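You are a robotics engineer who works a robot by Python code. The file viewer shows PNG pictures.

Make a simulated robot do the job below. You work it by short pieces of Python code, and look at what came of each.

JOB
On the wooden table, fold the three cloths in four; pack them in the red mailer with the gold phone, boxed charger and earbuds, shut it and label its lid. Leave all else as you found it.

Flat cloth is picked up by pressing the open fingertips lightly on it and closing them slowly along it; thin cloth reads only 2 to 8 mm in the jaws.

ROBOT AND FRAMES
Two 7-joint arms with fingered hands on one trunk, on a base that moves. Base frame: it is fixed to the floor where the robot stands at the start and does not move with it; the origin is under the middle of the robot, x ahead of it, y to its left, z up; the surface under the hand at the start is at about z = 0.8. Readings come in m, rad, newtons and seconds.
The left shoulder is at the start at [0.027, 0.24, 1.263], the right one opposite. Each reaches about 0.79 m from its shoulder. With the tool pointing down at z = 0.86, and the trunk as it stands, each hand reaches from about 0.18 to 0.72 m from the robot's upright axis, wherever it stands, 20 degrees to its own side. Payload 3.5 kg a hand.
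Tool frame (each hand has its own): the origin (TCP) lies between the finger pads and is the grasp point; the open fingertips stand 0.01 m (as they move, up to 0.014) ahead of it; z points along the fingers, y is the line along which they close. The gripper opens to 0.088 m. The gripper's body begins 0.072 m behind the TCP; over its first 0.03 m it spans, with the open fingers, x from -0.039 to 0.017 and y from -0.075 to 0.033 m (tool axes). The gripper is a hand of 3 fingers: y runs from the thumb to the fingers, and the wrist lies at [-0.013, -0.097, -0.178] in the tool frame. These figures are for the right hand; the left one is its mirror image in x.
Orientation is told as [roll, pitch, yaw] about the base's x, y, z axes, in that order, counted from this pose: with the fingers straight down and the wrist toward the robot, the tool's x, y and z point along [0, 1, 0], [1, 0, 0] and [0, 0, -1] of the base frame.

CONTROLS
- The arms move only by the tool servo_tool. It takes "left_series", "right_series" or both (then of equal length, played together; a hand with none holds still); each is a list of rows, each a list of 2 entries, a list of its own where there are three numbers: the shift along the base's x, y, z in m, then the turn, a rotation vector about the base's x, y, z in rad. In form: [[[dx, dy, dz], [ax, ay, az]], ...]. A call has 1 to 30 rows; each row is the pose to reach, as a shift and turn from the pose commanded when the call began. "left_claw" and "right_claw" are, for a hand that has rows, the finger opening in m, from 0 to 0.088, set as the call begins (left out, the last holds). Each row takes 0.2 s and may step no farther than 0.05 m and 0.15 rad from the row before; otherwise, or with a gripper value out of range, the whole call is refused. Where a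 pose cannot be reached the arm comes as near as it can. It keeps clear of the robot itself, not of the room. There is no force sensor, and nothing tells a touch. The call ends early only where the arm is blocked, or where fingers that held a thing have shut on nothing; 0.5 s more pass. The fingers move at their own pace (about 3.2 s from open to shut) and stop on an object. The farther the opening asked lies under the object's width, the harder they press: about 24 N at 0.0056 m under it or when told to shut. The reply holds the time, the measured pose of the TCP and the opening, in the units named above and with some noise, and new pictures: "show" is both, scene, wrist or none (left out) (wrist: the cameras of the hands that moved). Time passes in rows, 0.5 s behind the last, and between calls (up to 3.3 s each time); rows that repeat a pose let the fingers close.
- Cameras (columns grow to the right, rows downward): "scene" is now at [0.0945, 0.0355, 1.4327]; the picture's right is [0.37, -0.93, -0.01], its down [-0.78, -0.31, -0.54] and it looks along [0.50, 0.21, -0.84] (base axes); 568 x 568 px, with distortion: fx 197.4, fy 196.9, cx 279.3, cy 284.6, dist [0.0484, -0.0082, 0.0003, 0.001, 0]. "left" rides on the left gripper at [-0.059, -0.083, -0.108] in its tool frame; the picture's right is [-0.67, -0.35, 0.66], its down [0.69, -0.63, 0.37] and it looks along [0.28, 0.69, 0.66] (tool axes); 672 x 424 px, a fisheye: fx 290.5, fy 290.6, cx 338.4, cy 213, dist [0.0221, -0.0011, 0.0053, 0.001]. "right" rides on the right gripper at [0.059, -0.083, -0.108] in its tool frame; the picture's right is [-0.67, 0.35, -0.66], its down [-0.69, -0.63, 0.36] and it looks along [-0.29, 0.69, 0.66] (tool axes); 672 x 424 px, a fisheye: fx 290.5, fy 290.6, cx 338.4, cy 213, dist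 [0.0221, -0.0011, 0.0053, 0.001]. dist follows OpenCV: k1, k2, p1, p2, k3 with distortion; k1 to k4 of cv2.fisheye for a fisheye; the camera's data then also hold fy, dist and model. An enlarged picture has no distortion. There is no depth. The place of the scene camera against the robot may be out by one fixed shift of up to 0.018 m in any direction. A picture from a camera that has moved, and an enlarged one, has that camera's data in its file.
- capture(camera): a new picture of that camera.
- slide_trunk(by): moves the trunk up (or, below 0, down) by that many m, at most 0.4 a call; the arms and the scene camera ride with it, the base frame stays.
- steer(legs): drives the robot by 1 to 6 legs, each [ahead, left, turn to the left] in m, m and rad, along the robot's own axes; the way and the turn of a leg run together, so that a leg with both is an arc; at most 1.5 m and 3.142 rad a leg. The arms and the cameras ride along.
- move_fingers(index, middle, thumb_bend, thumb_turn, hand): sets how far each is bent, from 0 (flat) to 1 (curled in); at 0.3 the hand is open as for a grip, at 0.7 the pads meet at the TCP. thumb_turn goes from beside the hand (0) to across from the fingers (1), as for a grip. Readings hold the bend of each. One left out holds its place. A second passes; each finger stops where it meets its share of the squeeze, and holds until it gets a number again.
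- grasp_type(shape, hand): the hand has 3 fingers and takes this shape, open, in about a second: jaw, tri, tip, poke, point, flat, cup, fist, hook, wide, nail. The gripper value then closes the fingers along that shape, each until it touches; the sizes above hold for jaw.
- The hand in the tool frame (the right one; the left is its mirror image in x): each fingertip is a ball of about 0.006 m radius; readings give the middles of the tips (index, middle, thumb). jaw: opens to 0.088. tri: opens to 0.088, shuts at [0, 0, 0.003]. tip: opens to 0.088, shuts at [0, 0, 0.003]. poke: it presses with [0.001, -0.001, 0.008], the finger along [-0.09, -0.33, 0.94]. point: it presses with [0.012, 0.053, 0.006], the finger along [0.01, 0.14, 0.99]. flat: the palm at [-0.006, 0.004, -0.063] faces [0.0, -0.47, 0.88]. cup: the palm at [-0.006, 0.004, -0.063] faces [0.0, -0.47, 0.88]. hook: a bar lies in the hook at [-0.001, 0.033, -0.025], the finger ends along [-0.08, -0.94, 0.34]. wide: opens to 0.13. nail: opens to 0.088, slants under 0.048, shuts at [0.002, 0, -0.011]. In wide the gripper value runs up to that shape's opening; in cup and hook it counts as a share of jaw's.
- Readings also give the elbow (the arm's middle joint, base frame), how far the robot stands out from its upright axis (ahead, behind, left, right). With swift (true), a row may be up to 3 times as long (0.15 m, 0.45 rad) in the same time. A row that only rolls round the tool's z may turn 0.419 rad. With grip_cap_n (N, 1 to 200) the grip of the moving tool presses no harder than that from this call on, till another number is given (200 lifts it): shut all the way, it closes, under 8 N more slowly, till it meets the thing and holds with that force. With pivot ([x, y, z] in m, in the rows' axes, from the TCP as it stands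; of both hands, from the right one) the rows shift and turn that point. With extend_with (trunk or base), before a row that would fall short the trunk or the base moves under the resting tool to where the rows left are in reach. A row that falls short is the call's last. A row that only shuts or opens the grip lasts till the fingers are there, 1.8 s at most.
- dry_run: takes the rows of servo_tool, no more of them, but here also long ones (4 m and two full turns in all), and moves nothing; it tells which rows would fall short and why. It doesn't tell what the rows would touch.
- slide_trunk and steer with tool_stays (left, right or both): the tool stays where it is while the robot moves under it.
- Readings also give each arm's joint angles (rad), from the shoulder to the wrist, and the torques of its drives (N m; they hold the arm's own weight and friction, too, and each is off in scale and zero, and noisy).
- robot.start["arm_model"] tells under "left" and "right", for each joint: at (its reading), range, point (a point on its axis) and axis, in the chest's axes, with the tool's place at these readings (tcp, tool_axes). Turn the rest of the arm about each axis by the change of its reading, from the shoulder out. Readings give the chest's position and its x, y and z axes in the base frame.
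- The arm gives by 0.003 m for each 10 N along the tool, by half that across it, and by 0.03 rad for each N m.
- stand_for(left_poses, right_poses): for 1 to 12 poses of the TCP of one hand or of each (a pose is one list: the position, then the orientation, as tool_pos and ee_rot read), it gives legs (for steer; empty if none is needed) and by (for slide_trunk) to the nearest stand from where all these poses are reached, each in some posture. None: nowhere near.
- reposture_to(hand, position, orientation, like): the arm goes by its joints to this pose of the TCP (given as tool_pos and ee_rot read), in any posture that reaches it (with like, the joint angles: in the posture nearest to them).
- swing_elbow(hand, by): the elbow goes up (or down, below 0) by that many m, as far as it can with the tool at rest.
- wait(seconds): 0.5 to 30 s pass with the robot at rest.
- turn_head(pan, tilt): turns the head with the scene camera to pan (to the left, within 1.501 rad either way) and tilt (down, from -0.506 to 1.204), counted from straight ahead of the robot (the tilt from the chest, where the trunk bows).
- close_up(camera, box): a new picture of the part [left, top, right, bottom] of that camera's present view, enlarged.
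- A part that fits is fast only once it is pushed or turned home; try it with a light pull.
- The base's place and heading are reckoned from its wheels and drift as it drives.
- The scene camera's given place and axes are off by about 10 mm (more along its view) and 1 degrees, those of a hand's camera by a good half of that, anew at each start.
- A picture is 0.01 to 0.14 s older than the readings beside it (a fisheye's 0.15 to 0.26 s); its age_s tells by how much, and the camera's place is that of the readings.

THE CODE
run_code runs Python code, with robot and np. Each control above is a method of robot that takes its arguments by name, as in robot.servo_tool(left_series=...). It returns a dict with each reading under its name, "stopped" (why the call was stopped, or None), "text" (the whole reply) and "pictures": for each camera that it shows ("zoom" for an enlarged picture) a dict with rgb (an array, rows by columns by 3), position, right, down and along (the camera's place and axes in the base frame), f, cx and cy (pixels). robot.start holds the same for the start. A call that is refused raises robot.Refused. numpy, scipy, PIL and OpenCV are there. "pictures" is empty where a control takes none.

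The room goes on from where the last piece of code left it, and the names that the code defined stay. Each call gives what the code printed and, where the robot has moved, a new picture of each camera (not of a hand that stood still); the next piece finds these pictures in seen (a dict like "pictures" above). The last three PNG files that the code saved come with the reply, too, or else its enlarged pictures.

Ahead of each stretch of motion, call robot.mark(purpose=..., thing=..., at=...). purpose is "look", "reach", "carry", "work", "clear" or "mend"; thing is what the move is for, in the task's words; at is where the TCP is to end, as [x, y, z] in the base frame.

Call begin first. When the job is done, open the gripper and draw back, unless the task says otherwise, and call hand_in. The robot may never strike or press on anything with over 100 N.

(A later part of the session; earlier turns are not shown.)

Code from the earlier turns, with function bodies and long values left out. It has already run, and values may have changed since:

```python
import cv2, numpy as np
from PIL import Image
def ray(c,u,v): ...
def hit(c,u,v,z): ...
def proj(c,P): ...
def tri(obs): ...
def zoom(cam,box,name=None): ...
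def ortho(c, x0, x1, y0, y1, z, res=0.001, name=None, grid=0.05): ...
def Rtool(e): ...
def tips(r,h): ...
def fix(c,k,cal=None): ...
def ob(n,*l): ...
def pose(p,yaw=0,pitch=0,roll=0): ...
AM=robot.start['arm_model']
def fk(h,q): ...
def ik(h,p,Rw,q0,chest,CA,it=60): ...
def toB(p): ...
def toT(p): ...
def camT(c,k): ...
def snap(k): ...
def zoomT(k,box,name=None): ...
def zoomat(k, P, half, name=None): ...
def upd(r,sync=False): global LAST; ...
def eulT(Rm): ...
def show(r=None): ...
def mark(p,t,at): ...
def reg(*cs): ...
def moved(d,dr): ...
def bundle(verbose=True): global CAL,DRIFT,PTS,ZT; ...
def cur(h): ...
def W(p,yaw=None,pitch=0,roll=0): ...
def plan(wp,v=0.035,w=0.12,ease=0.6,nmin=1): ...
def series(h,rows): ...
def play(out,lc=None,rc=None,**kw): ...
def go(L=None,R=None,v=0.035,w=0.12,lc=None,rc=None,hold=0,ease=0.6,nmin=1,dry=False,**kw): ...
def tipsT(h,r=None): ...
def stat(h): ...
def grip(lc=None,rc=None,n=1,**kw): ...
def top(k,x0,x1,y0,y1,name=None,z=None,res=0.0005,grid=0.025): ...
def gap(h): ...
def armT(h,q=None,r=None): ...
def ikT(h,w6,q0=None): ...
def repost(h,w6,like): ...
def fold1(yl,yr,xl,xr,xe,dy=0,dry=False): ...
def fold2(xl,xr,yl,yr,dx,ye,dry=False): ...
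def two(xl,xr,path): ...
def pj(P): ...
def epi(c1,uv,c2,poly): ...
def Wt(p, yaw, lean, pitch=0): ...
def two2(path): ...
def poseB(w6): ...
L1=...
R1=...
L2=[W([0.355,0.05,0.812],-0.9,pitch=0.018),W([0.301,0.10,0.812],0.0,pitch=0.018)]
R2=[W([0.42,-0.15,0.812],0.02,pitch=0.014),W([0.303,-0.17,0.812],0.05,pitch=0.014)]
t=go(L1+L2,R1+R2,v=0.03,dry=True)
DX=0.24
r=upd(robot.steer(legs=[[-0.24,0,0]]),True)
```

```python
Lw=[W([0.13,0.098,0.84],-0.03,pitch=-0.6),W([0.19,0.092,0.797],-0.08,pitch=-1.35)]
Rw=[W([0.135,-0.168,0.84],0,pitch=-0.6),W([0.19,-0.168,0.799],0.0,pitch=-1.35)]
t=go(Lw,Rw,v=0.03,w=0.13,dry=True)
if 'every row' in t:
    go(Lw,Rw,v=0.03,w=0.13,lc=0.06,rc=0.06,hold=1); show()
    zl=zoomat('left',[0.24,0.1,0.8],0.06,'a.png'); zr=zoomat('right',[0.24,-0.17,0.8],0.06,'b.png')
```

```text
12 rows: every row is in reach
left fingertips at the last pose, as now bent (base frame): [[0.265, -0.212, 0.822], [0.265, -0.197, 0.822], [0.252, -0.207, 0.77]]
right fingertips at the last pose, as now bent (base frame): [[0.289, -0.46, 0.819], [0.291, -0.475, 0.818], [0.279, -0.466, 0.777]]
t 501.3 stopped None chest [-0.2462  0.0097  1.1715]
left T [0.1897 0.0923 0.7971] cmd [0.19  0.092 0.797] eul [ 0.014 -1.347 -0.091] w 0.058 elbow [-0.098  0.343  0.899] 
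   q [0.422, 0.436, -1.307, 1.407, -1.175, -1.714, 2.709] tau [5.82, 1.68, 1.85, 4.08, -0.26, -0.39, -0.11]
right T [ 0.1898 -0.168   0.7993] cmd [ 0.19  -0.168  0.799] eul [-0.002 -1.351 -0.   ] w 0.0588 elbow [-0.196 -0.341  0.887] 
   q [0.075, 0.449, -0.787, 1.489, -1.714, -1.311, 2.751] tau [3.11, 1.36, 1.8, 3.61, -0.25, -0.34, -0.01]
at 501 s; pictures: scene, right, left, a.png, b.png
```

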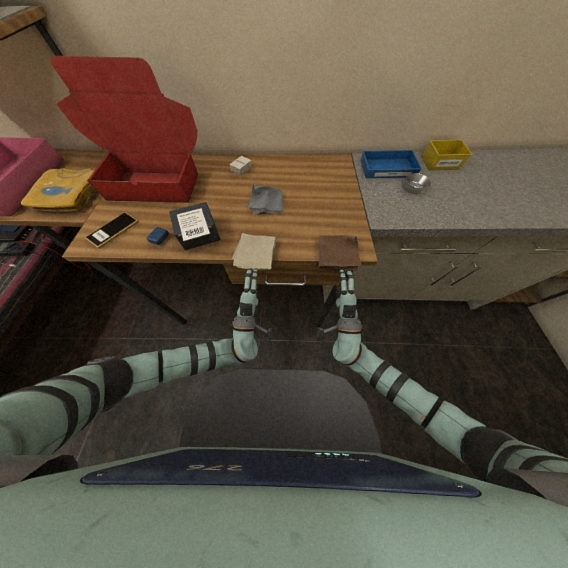

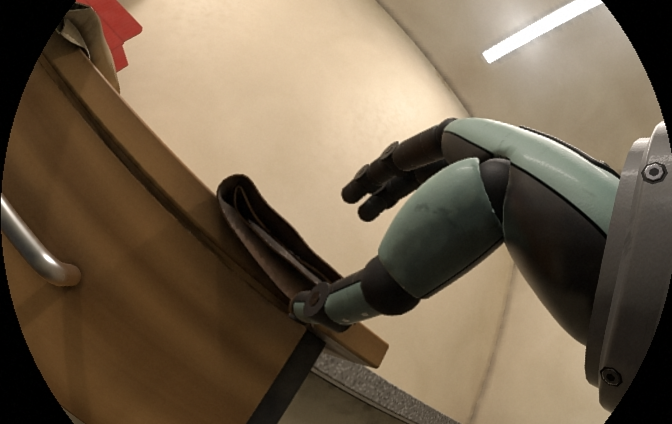

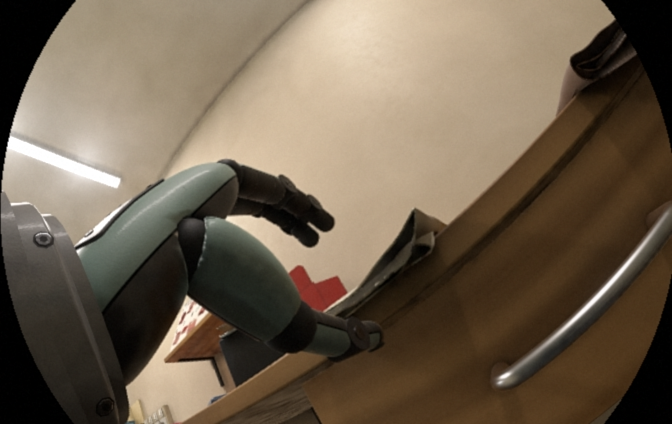

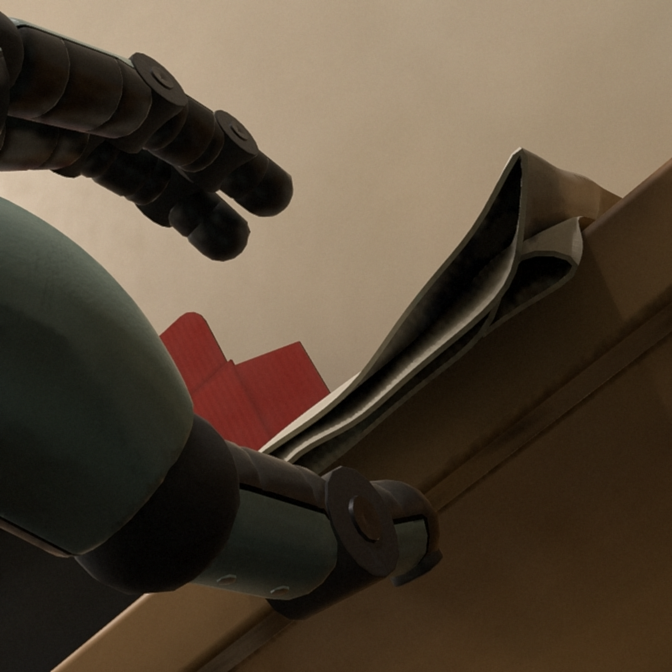

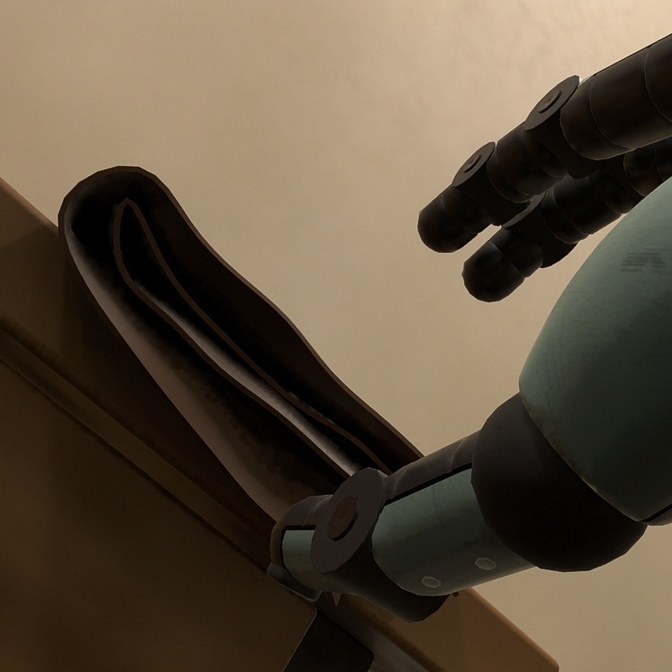

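```python
for uv in [(581,262),(530,300),(480,340),(400,405),(330,466)]: print('beige bottom',uv,np.round(hit(zl,*uv,0.80),4),np.round(hit(zl,*uv,0.798),4))
for uv in [(583,236),(650,180),(150,594),(60,665)]: print('edge top L',uv,np.round(hit(zl,*uv,0.80),4))
for uv in [(100,305),(160,375),(215,445),(275,520)]: print('brown bottom',uv,np.round(hit(zr,*uv,0.80),4),np.round(hit(zr,*uv,0.792),4))
for uv in [(0,180),(55,228),(470,590),(555,660)]: print('edge top R',uv,np.round(hit(zr,*uv,0.80),4))
zs=zoomat('scene',[0.26,0.1,0.8],0.07,'a.png'); zs2=zoomat('scene',[0.26,-0.17,0.8],0.07,'b.png')
zl2=zoomT('left',[330,200,450,320],'c.png')
```

```text
beige bottom (581, 262) [0.2767 0.0535 0.8   ] [0.2692 0.053  0.798 ]
beige bottom (530, 300) [0.2743 0.0694 0.8   ] [0.2669 0.0683 0.798 ]
beige bottom (480, 340) [0.2739 0.0861 0.8   ] [0.2665 0.0844 0.798 ]
beige bottom (400, 405) [0.274  0.1145 0.8   ] [0.2666 0.1118 0.798 ]
beige bottom (330, 466) [0.2774 0.143  0.8   ] [0.2699 0.1394 0.798 ]
edge top L (583, 236) [0.2601 0.048  0.8   ]
edge top L (650, 180) [0.2594 0.0283 0.8   ]
edge top L (150, 594) [0.263  0.2046 0.8   ]
edge top L (60, 665) [0.2611 0.2421 0.8   ]
brown bottom (100, 305) [ 0.28   -0.1273  0.8   ] [ 0.254  -0.1261  0.792 ]
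brown bottom (160, 375) [ 0.2928 -0.152   0.8   ] [ 0.2651 -0.1476  0.792 ]
brown bottom (215, 445) [ 0.3116 -0.1813  0.8   ] [ 0.2815 -0.1731  0.792 ]
brown bottom (275, 520) [ 0.336  -0.2206  0.8   ] [ 0.3027 -0.2074  0.792 ]
edge top R (0, 180) [ 0.2586 -0.0931  0.8   ]
edge top R (55, 228) [ 0.2587 -0.1079  0.8   ]
edge top R (470, 590) [ 0.2594 -0.2493  0.8   ]
edge top R (555, 660) [ 0.2569 -0.2838  0.8   ]
at 501 s; pictures: a.png, b.png, c.png
```

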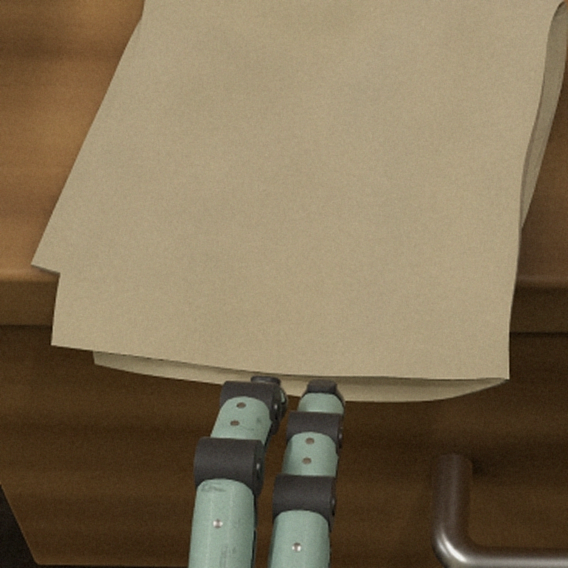

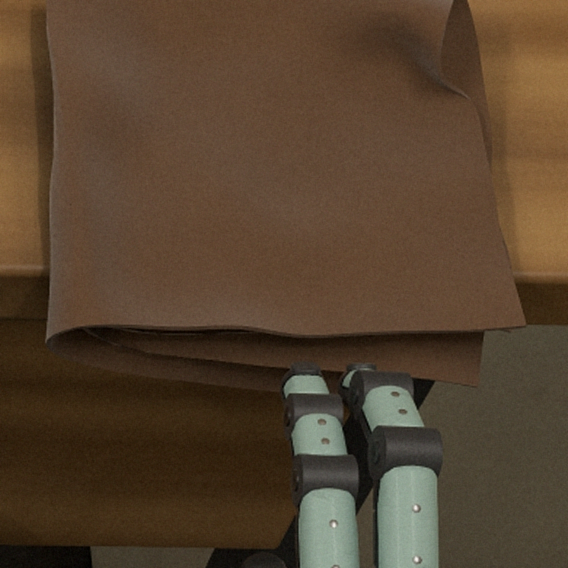

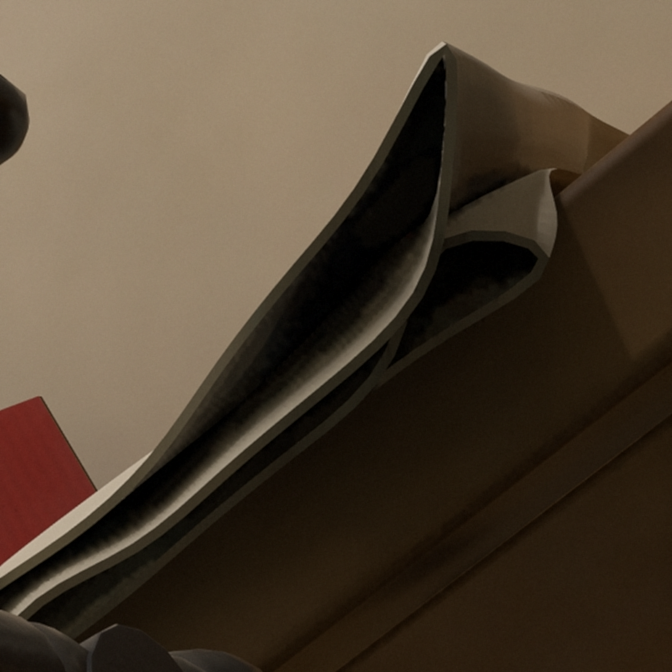

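```python
mark('reach','beige cloth',[0.249,0.1,0.802])
Lw=[W([0.225,0.098,0.795],-0.05,pitch=-1.27),W([0.26,0.1,0.789],-0.05,pitch=-1.17),W([0.2626,0.1,0.7785],-0.05,pitch=-1.15)]
Rw=[W([0.21,-0.168,0.799],0,pitch=-1.35),W([0.235,-0.168,0.799],0,pitch=-1.35),W([0.249,-0.168,0.8],0,pitch=-1.35)]
L2=[W([0.246,0.1,0.7785],-0.05,pitch=-1.15)]
t=go(Lw+L2,Rw+Rw[-1:],v=0.015,dry=True)
if 'every row' in t:
    go(Lw,Rw,v=[0.02,0.015,0.006],lc=0.06,rc=0.072,hold=1); stat('left'); print(tipsT('left'),tipsT('right'))
    go(L2,v=0.006,hold=1)
    zl=zoomT('left',[270,170,470,370],'a.png'); zr=zoomT('right',[200,150,400,350],'b.png'); top('scene',0.18,0.42,-0.26,0.22,'c.png')
```

```text
8 rows: every row is in reach
left fingertips at the last pose, as now bent (base frame): [[0.329, -0.198, 0.809], [0.328, -0.183, 0.81], [0.298, -0.195, 0.744]]
right fingertips at the last pose, as now bent (base frame): [[0.351, -0.454, 0.834], [0.353, -0.469, 0.834], [0.335, -0.46, 0.764]]
z cmd 0.7785 meas 0.7788 w 0.058 tips [[-0.0055, 0.0363, 0.0027], [0.0096, 0.0361, 0.0024], [0.0007, -0.0362, 0.0019]] tau [7.02, 1.3, 2.31, 3.1, -0.3, -0.42, -0.05] eul [ 0.003 -1.15  -0.054]
[[0.2794 0.0932 0.8108]
 [0.2798 0.1083 0.8108]
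 [0.2494 0.101  0.745 ]] [[ 0.2602 -0.1632  0.8403]
 [ 0.2622 -0.1786  0.8406]
 [ 0.2411 -0.168   0.7594]]
at 505 s; pictures: scene, right, left, a.png, b.png, c.png
```

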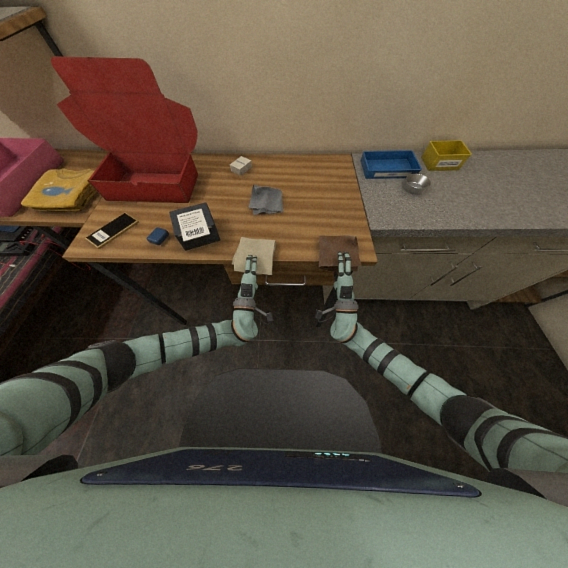

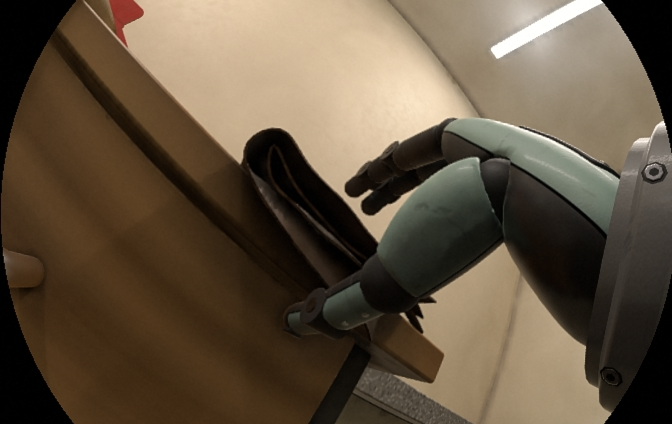

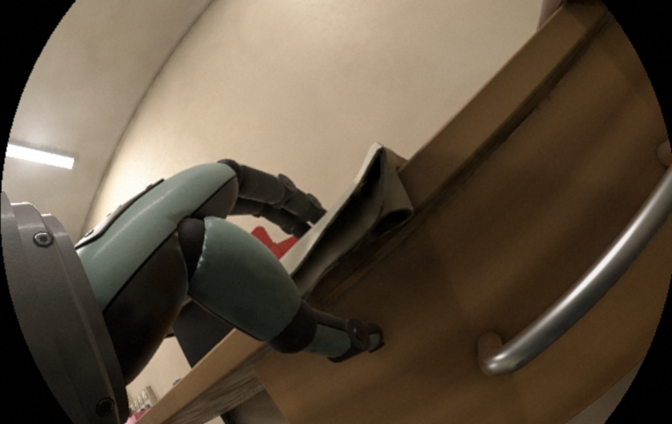

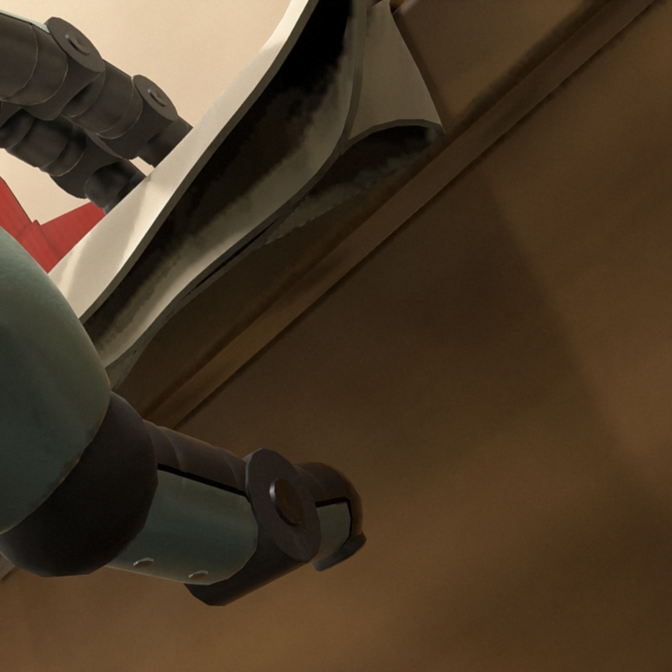

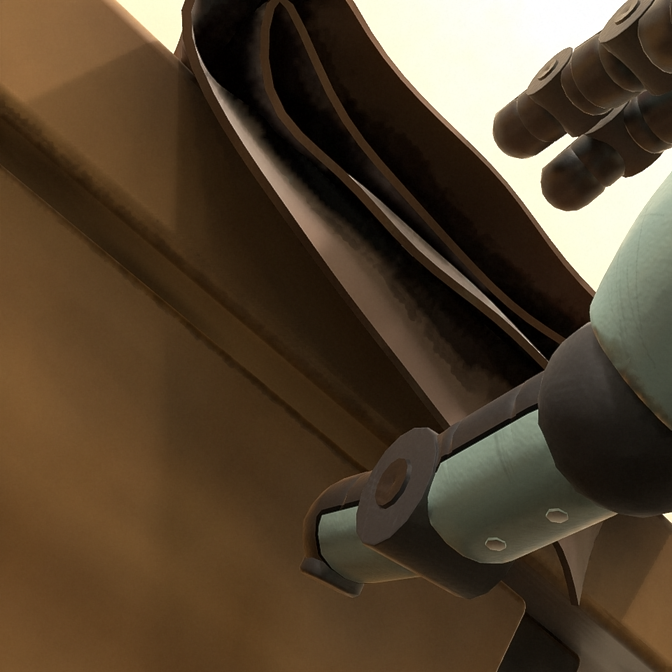

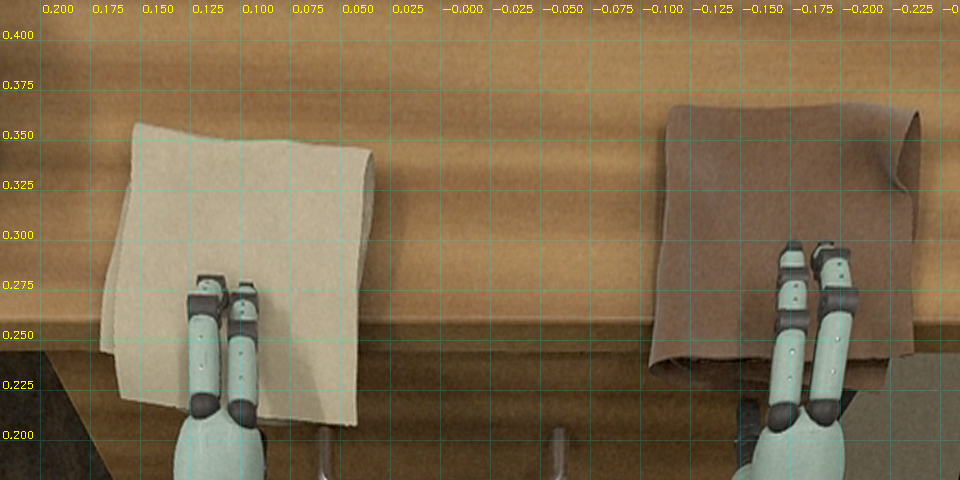

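```python
go([W([0.248,0.1,0.802],-0.05,pitch=-1.32)],[W([0.249,-0.168,0.802],0,pitch=-1.35)],v=0.005,lc=0,rc=0,hold=6,grip_cap_n=12)
print(gap('left'),gap('right'))
zl=zoomT('left',[270,170,470,370],'a.png'); zr=zoomT('right',[220,150,420,350],'b.png')
```

```text
0.0155 0.0173
at 508 s; pictures: scene, right, left, a.png, b.png
```

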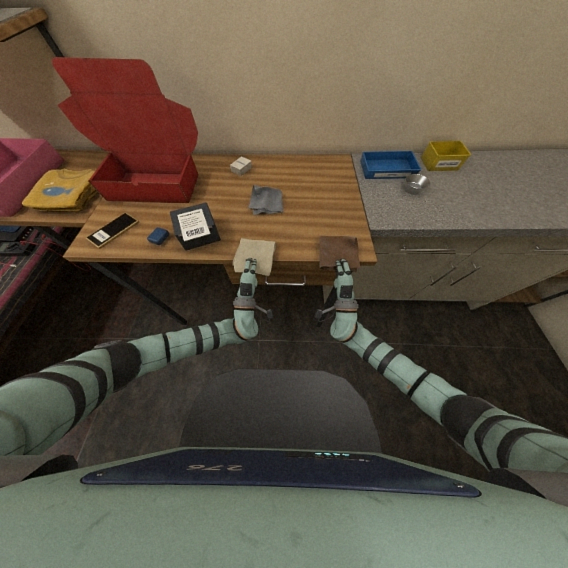

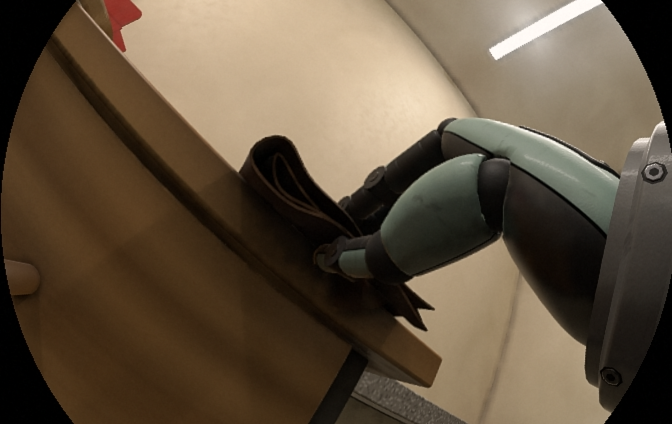

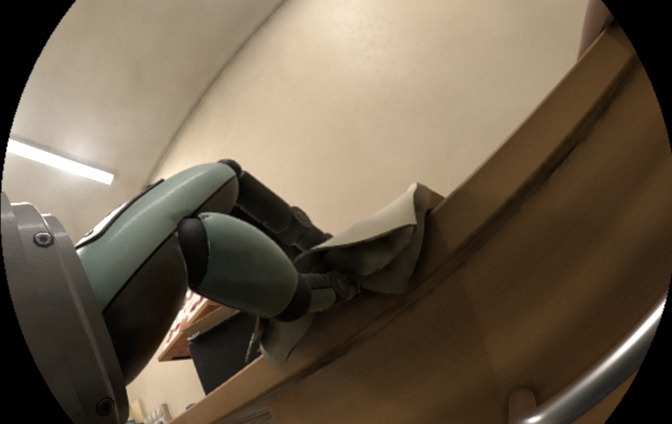

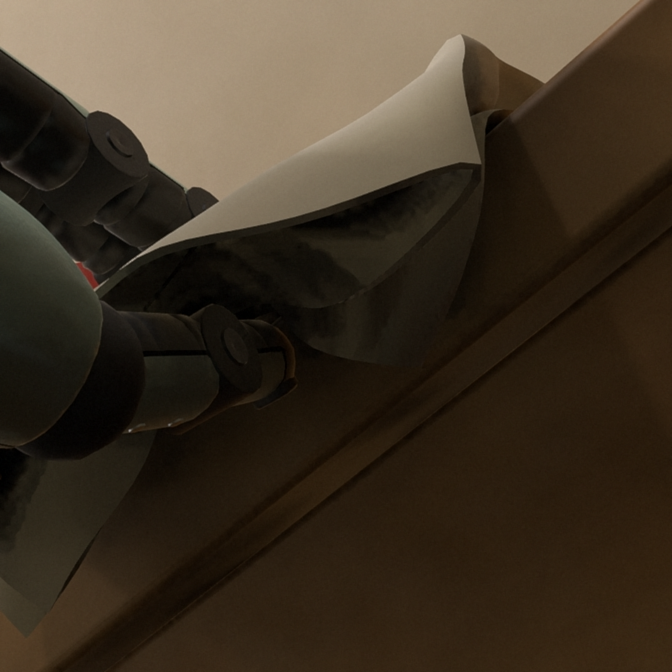

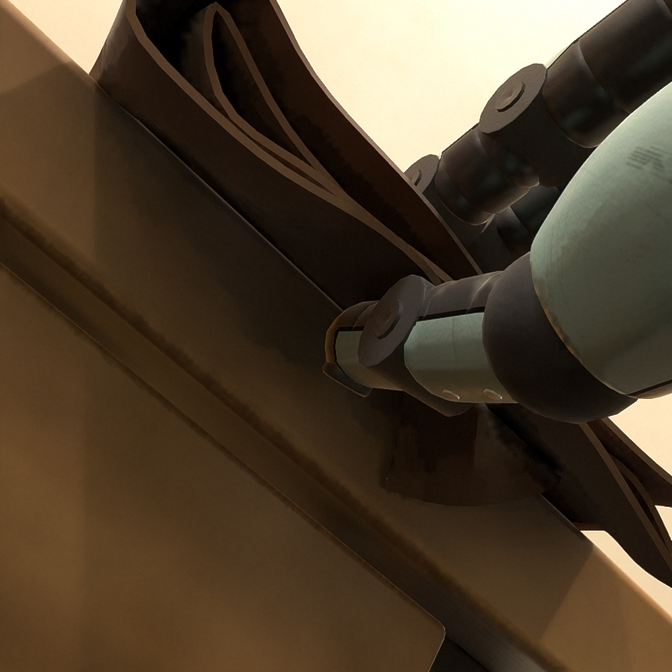

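```python
def bright(c,name,g=0.45): Image.fromarray((255*(c['rgb']/255.)**g).astype(np.uint8)).save(name)
zl=zoomT('left',[290,220,430,340]); bright(zl,'a.png')
zl2=zoomT('left',[240,280,360,400]); bright(zl2,'b.png')
zr2=zoomT('right',[20,0,150,110]); bright(zr2,'c.png',0.6)
print(tipsT('left'),gap('left'))
```

```text
[[0.2518 0.0948 0.8074]
 [0.2536 0.1088 0.8086]
 [0.2482 0.1004 0.7931]] 0.0155
at 509 s; pictures: a.png, b.png, c.png
```

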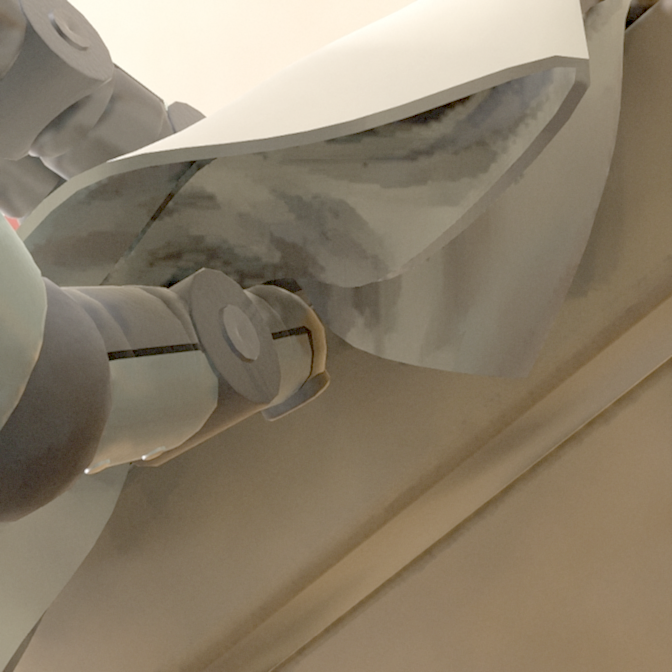

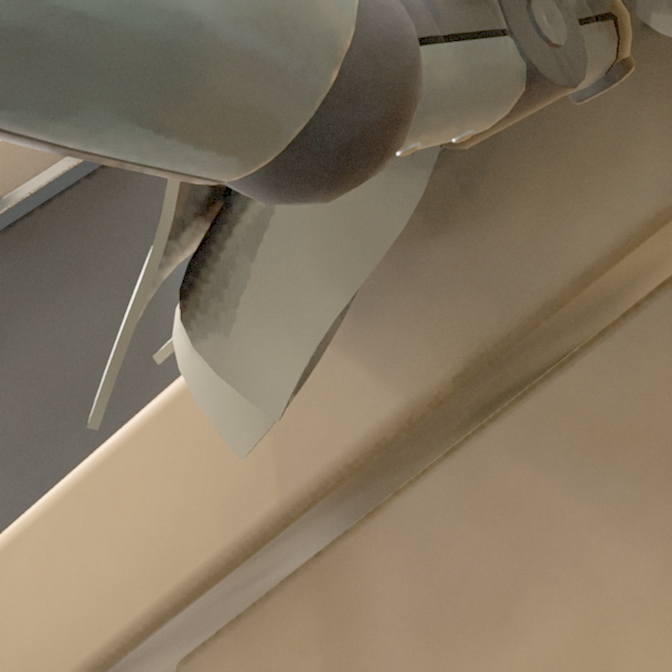

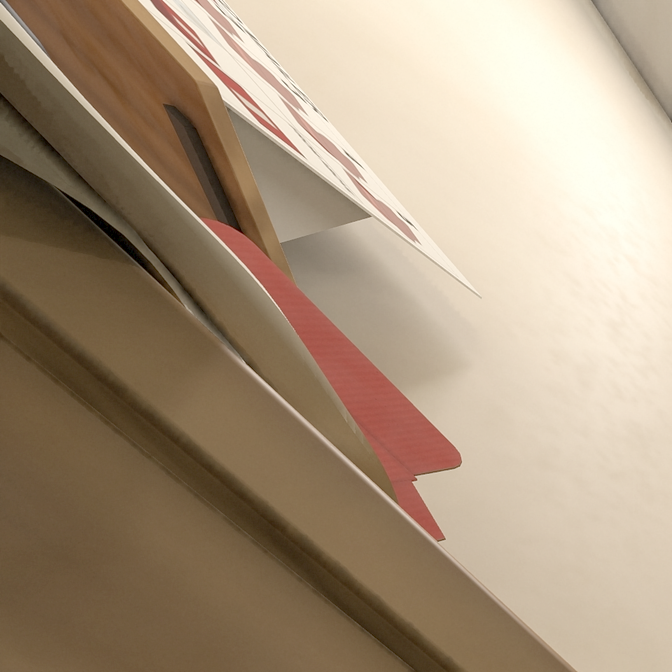

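```python
top('scene',0.18,0.42,-0.0,0.22,'c.png',res=0.0003)
print(LAST['left_bend'],LAST['left_joint angles'])
```

```text
[0.66, 0.68, 0.7, 1.0] [0.515, 0.414, -1.248, 1.309, -1.127, -1.613, 2.705]
at 509 s; pictures: c.png
```

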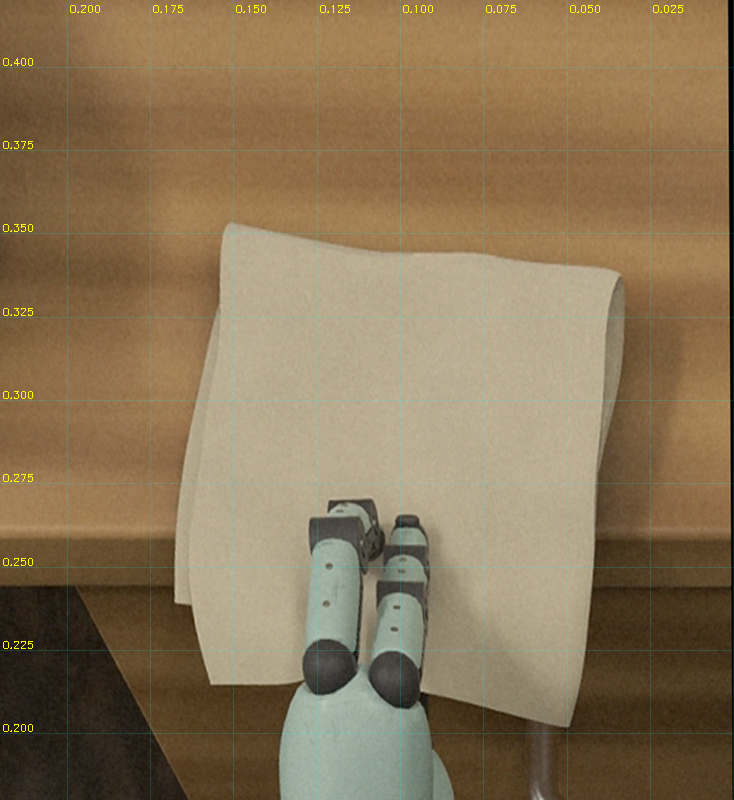

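```python
mark('carry','beige cloth',[0.258,0.1,0.828])
go([W([0.25,0.1,0.818],-0.05,pitch=-1.3),W([0.259,0.1,0.829],-0.05,pitch=-1.25)],[W([0.25,-0.168,0.818],0,pitch=-1.33),W([0.256,-0.168,0.829],0,pitch=-1.28)],v=0.008,hold=1); print(gap('left'),gap('right'))
zl=zoomT('left',[260,190,460,390]); bright(zl,'a.png',0.6)
zr=zoomT('right',[220,170,420,370]); bright(zr,'b.png',0.6)
```

```text
0.013 0.0138
at 510 s; pictures: scene, right, left, a.png, b.png
```

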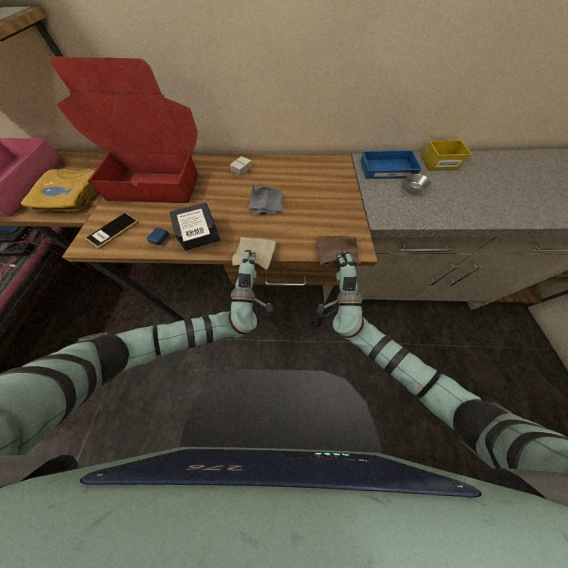

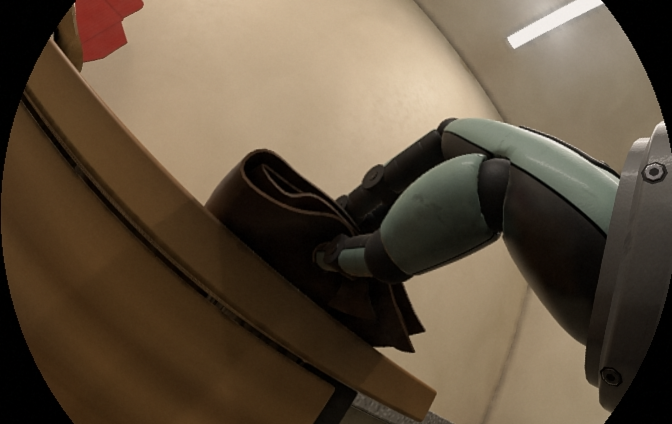

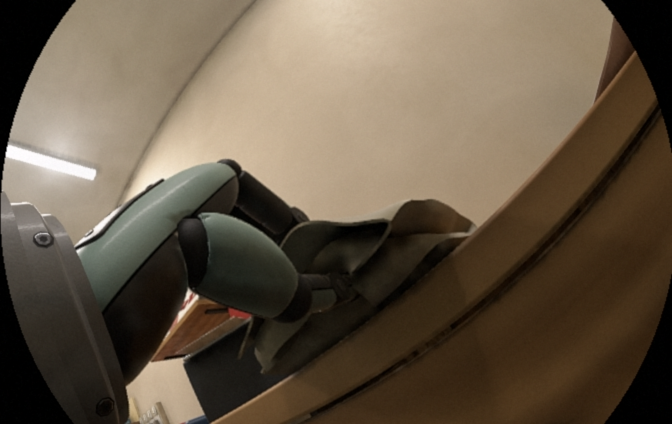

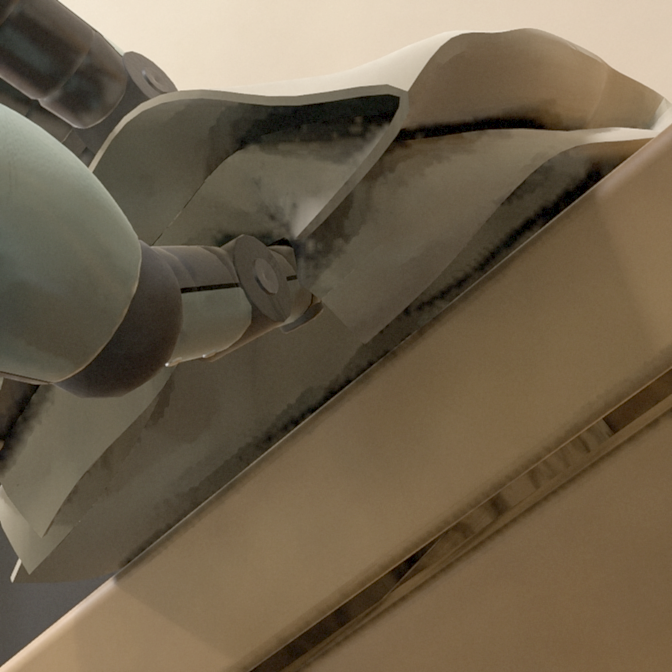

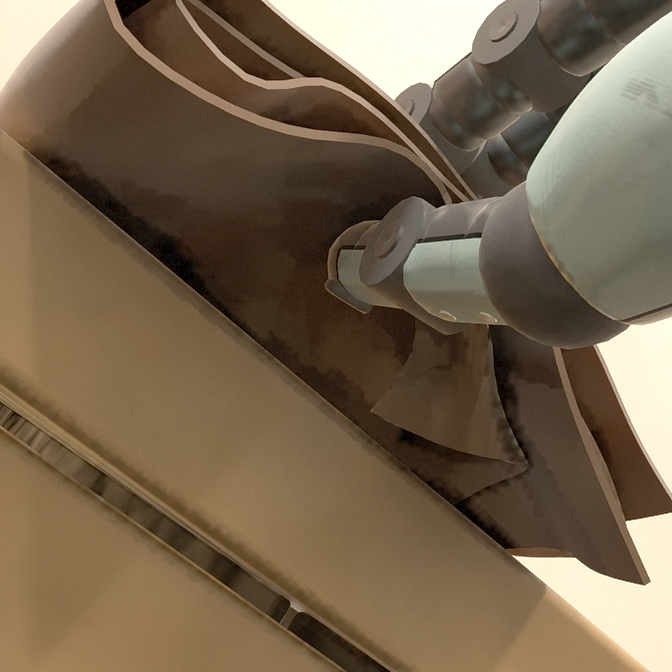

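```python
mark('carry','beige cloth',[0.56,0.55,1.04])
Lw=[W([0.275,0.1,0.9],-0.03,pitch=-0.95),W([0.27,0.1,0.98],0,pitch=-0.45),W([0.25,0.1,1.04],0,pitch=0.0)]
Rw=[W([0.272,-0.168,0.9],0,pitch=-0.95),W([0.265,-0.18,0.98],0,pitch=-0.45),W([0.24,-0.2,1.04],0,pitch=0.0)]
t=go(Lw,Rw,v=0.025,dry=True)
if 'every row' in t:
    go(Lw,Rw,v=0.025,w=0.12); print(gap('left'),gap('right')); show()
    zs=zoomat('scene',[0.25,0.1,0.98],0.09,'a.png'); zs2=zoomat('scene',[0.24,-0.2,0.98],0.09,'b.png')
```

```text
13 rows: every row is in reach
left fingertips at the last pose, as now bent (base frame): [[0.32, -0.197, 1.036], [0.317, -0.184, 1.035], [0.305, -0.194, 1.037]]
right fingertips at the last pose, as now bent (base frame): [[0.338, -0.485, 1.036], [0.341, -0.5, 1.034], [0.326, -0.492, 1.037]]
0.0129 0.0131
t 513.9 stopped None chest [-0.2441  0.0095  1.1718]
left T [0.2504 0.0991 1.0403] cmd [0.25 0.1  1.04] eul [ 0.004 -0.005 -0.005] w 0.0 elbow [0.062 0.292 1.014] 
   q [1.005, 0.353, -0.393, 1.993, 1.669, -2.862, 2.079] tau [11.79, 3.11, 2.79, 2.15, -0.13, -0.17, -0.09]
right T [ 0.2406 -0.1998  1.0394] cmd [ 0.24 -0.2   1.04] eul [-0.    -0.007  0.002] w 0.0 elbow [ 0.02  -0.356  1.   ] 
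   q [0.819, 0.572, -0.141, 2.126, 1.707, -2.714, 1.778] tau [7.79, 3.98, 3.48, 1.4, -0.2, 0.04, -0.09]
at 514 s; pictures: scene, right, left, a.png, b.png
```

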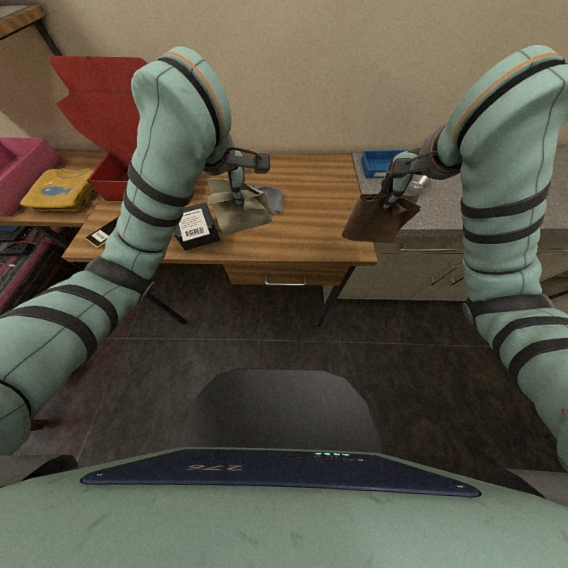

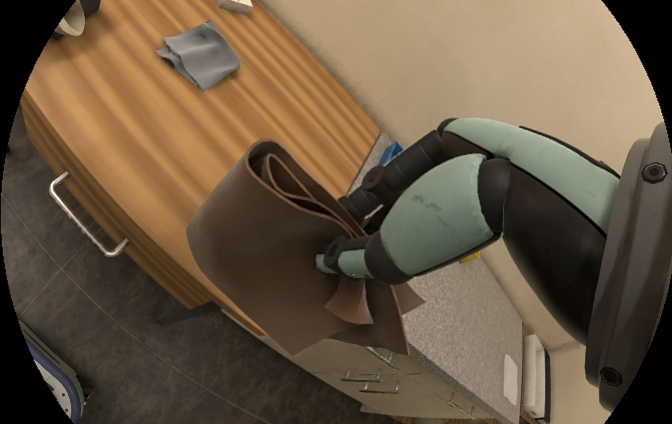

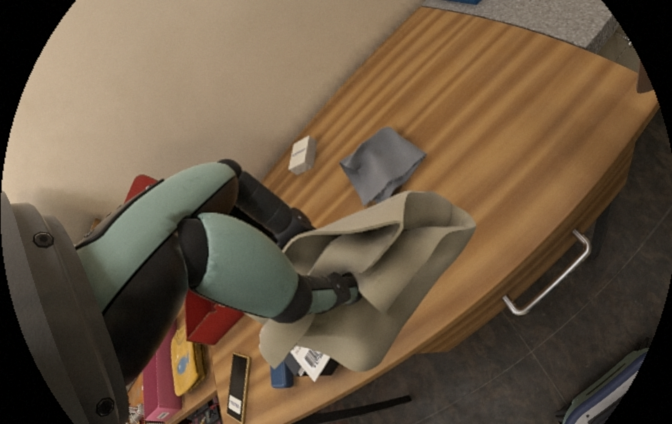

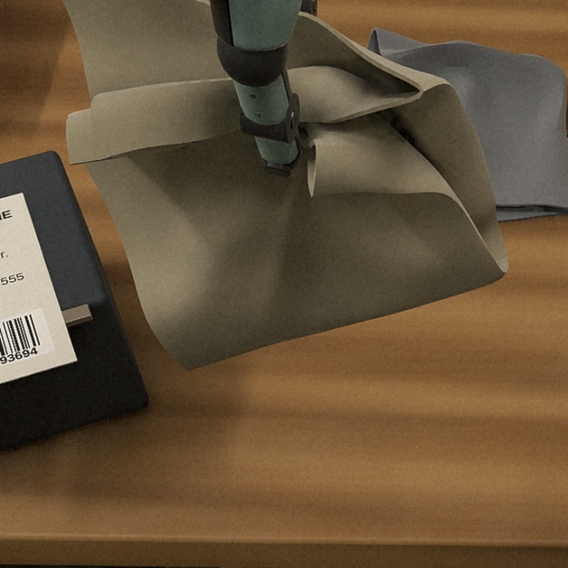

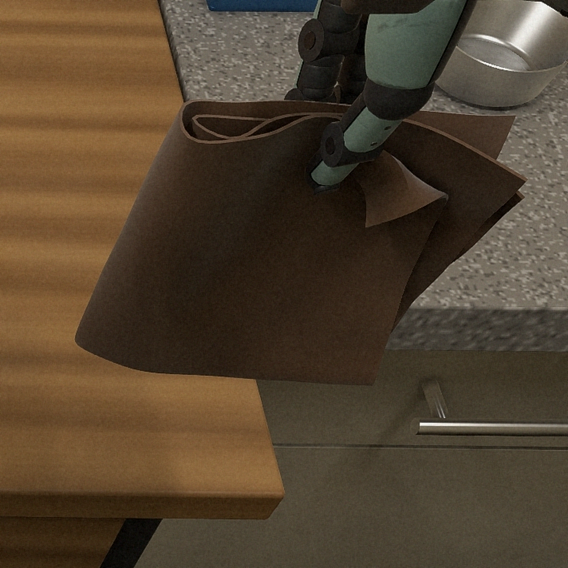

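```python
r=upd(robot.steer(legs=[[0.266,0.456,0]]),True); print(r['stopped'],r['robot x, y, heading'],toT([*r['robot x, y, heading'][:2],0])); show(); print(gap('left'),gap('right'))
zs=zoomat('scene',[0.6,0.52,0.85],0.2,'a.png')
```

```text
None [0.0443, 0.1331, 0.087] [0.0125 0.451  0.    ]
t 517.1 stopped None chest [0.0196 0.4487 1.1719]
left T [0.5137 0.5376 1.0408] cmd [0.5137 0.5376 1.0408] eul [0.002 0.002 0.   ] w 0.0 elbow [0.329 0.736 1.017] 
   q [1.011, 0.367, -0.403, 1.991, 1.691, -2.862, 2.107] tau [11.19, 2.78, 3.27, 1.98, -0.19, -0.14, -0.09]
right T [0.5037 0.2382 1.0399] cmd [0.5037 0.2382 1.0399] eul [ 0.002 -0.007 -0.002] w 0.0 elbow [0.284 0.085 1.001] 
   q [0.819, 0.574, -0.141, 2.128, 1.709, -2.714, 1.78] tau [8.04, 4.28, 3.55, 1.49, -0.19, 0.11, -0.11]
0.0129 0.0131
at 517 s; pictures: scene, right, left, a.png
```

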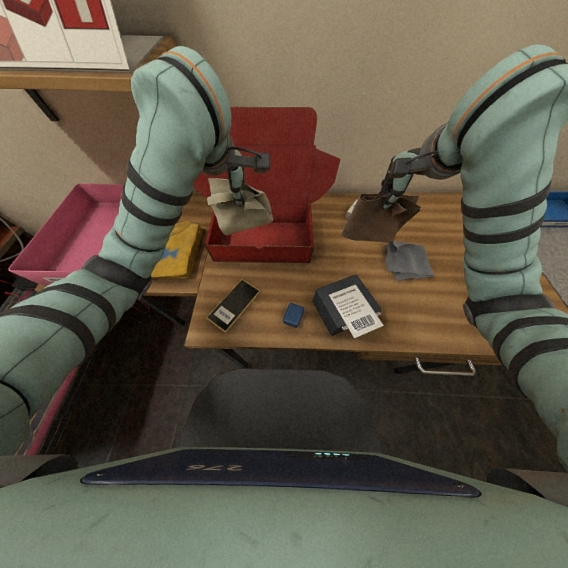

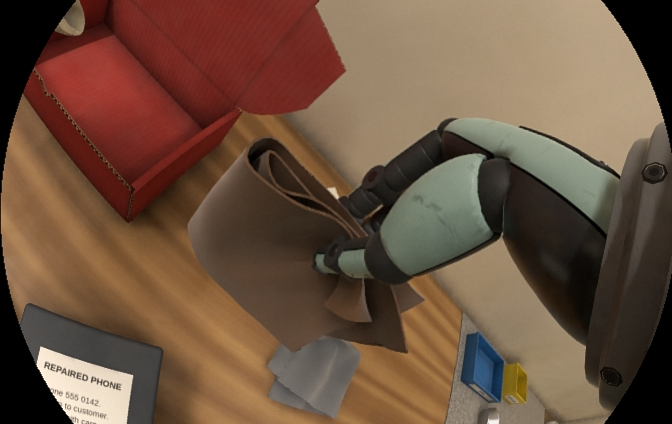

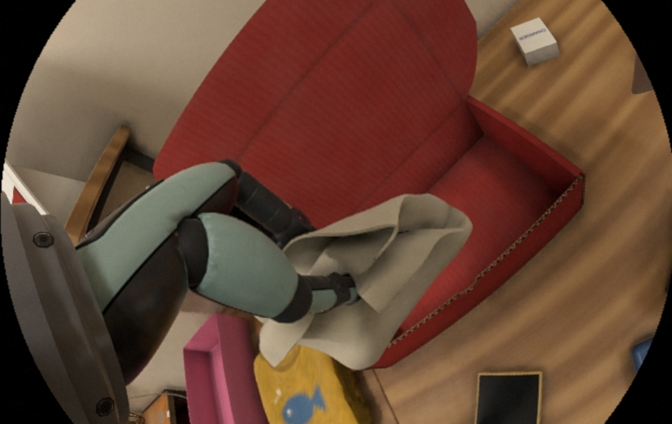

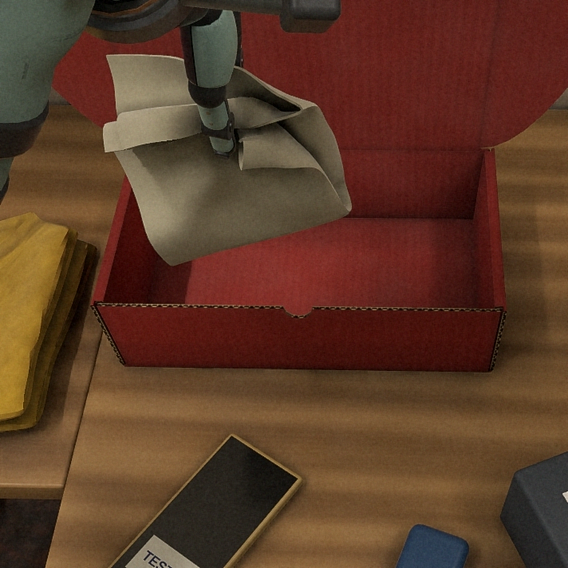

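```python
cl=snap('left');cr=snap('right');cs=snap('scene')
print('FR top',tri([(zs,506,309),(cr,132,190),(cl,584,177)]))
print('BR top',tri([(zs,494,150),(cr,240,111),(cl,470,96)]))
print('BR floor',tri([(zs,474,218),(cr,203,133),(cl,481,136)]))
print('FL top',hit(zs,92,305,0.885),'FL bot',hit(zs,124,366,0.801),'FR bot',hit(zs,492,371,0.801))
print('beige bottom L',tri([(zs,170,264),(cl,365,370)]),'R',tri([(zs,350,213),(cl,474,226)]))
print('beige top L',tri([(zs,105,150),(cl,275,366)]), 'top R',tri([(zs,315,104),(cl,408,196)]))
print('brown bottom',tri([(cs,343,236),(cr,188,230)]),tri([(cs,392,243),(cr,292,354)]),'top R',tri([(cs,420,208),(cr,407,352)]),'top L',tri([(cs,361,195),(cr,262,140)]))
```

```text
FR top (array([0.5178, 0.3642, 0.8826]), [0.0020873272876281677, 0.0011829257306262696, 0.0019805764388566597])
BR top (array([0.6893, 0.3619, 0.882 ]), [0.0009490115634365872, 0.0005377280210666239, 0.0006798571909604787])
BR floor (array([0.6686, 0.3794, 0.8288]), [0.006840098065252499, 0.0033213024785260893, 0.00573760371741656])
FL top [0.5167 0.6674 0.885 ] FL bot [0.5211 0.6699 0.801 ] FR bot [0.5195 0.3619 0.801 ]
beige bottom L (array([0.4835, 0.5882, 0.9708]), [0.005749414003744756, 0.0057494140037446006]) R (array([0.5181, 0.4742, 0.9747]), [0.000669132336254193, 0.0006691323362540559])
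beige top L (array([0.4943, 0.6027, 1.0417]), [9.708528364733317e-05, 9.708528364785988e-05]) top R (array([0.5008, 0.4865, 1.0653]), [0.0010795752229616552, 0.0010795752229613674])
brown bottom (array([0.5037, 0.2987, 0.9411]), [0.0007931049996236379, 0.0007931049996235277]) (array([0.4788, 0.1858, 0.9432]), [0.0009615009999545509, 0.0009615009999545108]) top R (array([0.4761, 0.1862, 1.0479]), [0.0010807279531667414, 0.0010807279531668032]) top L (array([0.4982, 0.2976, 1.0599]), [0.00025479761541500023, 0.00025479761541516964])
at 518 s; pictures: none, as the robot has not moved
```

```python
YS=0.464
Lw=[W([0.562,YS+0.01,0.985],0,pitch=0.1),W([0.568,YS,0.9],0,pitch=0.25),W([0.575,YS,0.868],0,pitch=0.3),W([0.598,YS,0.84],0,pitch=0.3),W([0.617,YS,0.817],0,pitch=0.28)]
t=go(Lw,v=0.02,dry=True)
q=np.array(LAST['left_joint angles'])
for w_ in Lw:
    q,e=ikT('left',w_,q); A=armT('left',q); print(np.round(q,2),round(e,4),'elb',np.round(A[3],3),'wr',np.round(A[5],3))
Rw=[W([0.555,YS,1.02],0,pitch=0.1),W([0.565,YS,0.91],0,pitch=0.25),W([0.61,YS,0.86],0,pitch=0.2),W([0.638,YS,0.825],0,pitch=0.12)]
q=np.array(LAST['right_joint angles'])
for w_ in Rw:
    q,e=ikT('right',w_,q); A=armT('right',q); print(np.round(q,2),round(e,4),'elb',np.round(A[3],3),'wr',np.round(A[5],3))
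```

```text
17 rows: every row is in reach
left fingertips at the last pose, as now bent (base frame): [[0.648, 0.204, 0.812], [0.647, 0.217, 0.812], [0.635, 0.207, 0.816]]
[ 1.06  0.17 -0.44  1.59  1.16 -2.38  1.64] 0.0002 elb [0.331 0.672 1.014] wr [0.483 0.487 1.172]
[ 1.03  0.16 -0.52  1.35  1.08 -2.1   1.48] 0.0001 elb [0.325 0.668 1.004] wr [0.518 0.477 1.096]
[ 1.04  0.15 -0.55  1.21  1.04 -1.98  1.4 ] 0.0 elb [0.325 0.664 1.006] wr [0.535 0.477 1.067]
[ 1.09  0.13 -0.58  1.01  0.97 -1.76  1.26] 0.0001 elb [0.332 0.653 1.017] wr [0.558 0.477 1.039]
[ 1.14  0.1  -0.62  0.82  0.91 -1.57  1.16] 0.0002 elb [0.337 0.64  1.028] wr [0.573 0.477 1.015]
[ 1.21  0.13 -0.52  1.51  1.29 -2.44  1.8 ] 0.0001 elb [0.348 0.247 1.051] wr [0.476 0.451 1.207]
[ 1.12  0.12 -0.61  1.27  1.12 -2.08  1.55] 0.0002 elb [0.334 0.244 1.024] wr [0.515 0.451 1.106]
[ 1.18  0.1  -0.69  0.97  0.93 -1.67  1.32] 0.0001 elb [0.339 0.258 1.036] wr [0.55  0.451 1.053]
[ 1.21  0.05 -0.76  0.75  0.8  -1.37  1.21] 0.0001 elb [0.339 0.274 1.042] wr [0.563 0.451 1.013]
at 518 s; pictures: scene
```

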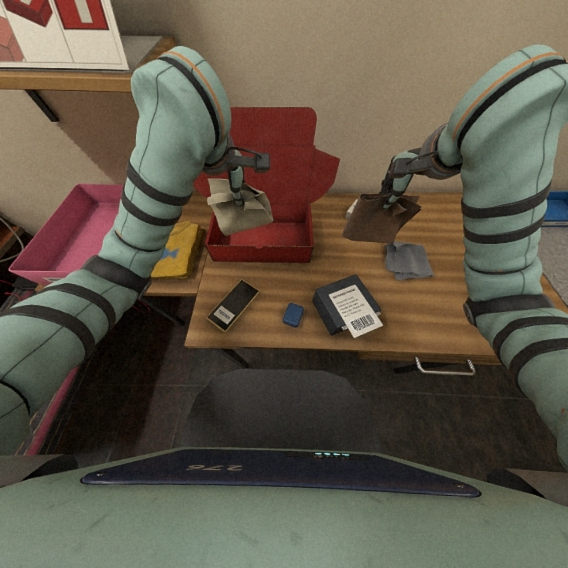

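```python
mark('carry','beige cloth',[0.617,YS,0.817])
go(Lw,v=[0.028,0.025,0.018,0.016,0.014]); print(gap('left'))
zl=zoomT('left',[230,130,570,424],'a.png'); zs=zoomat('scene',[0.61,0.48,0.82],0.12,'b.png')
```

```text
0.0136
at 521 s; pictures: scene, left, a.png, b.png
```

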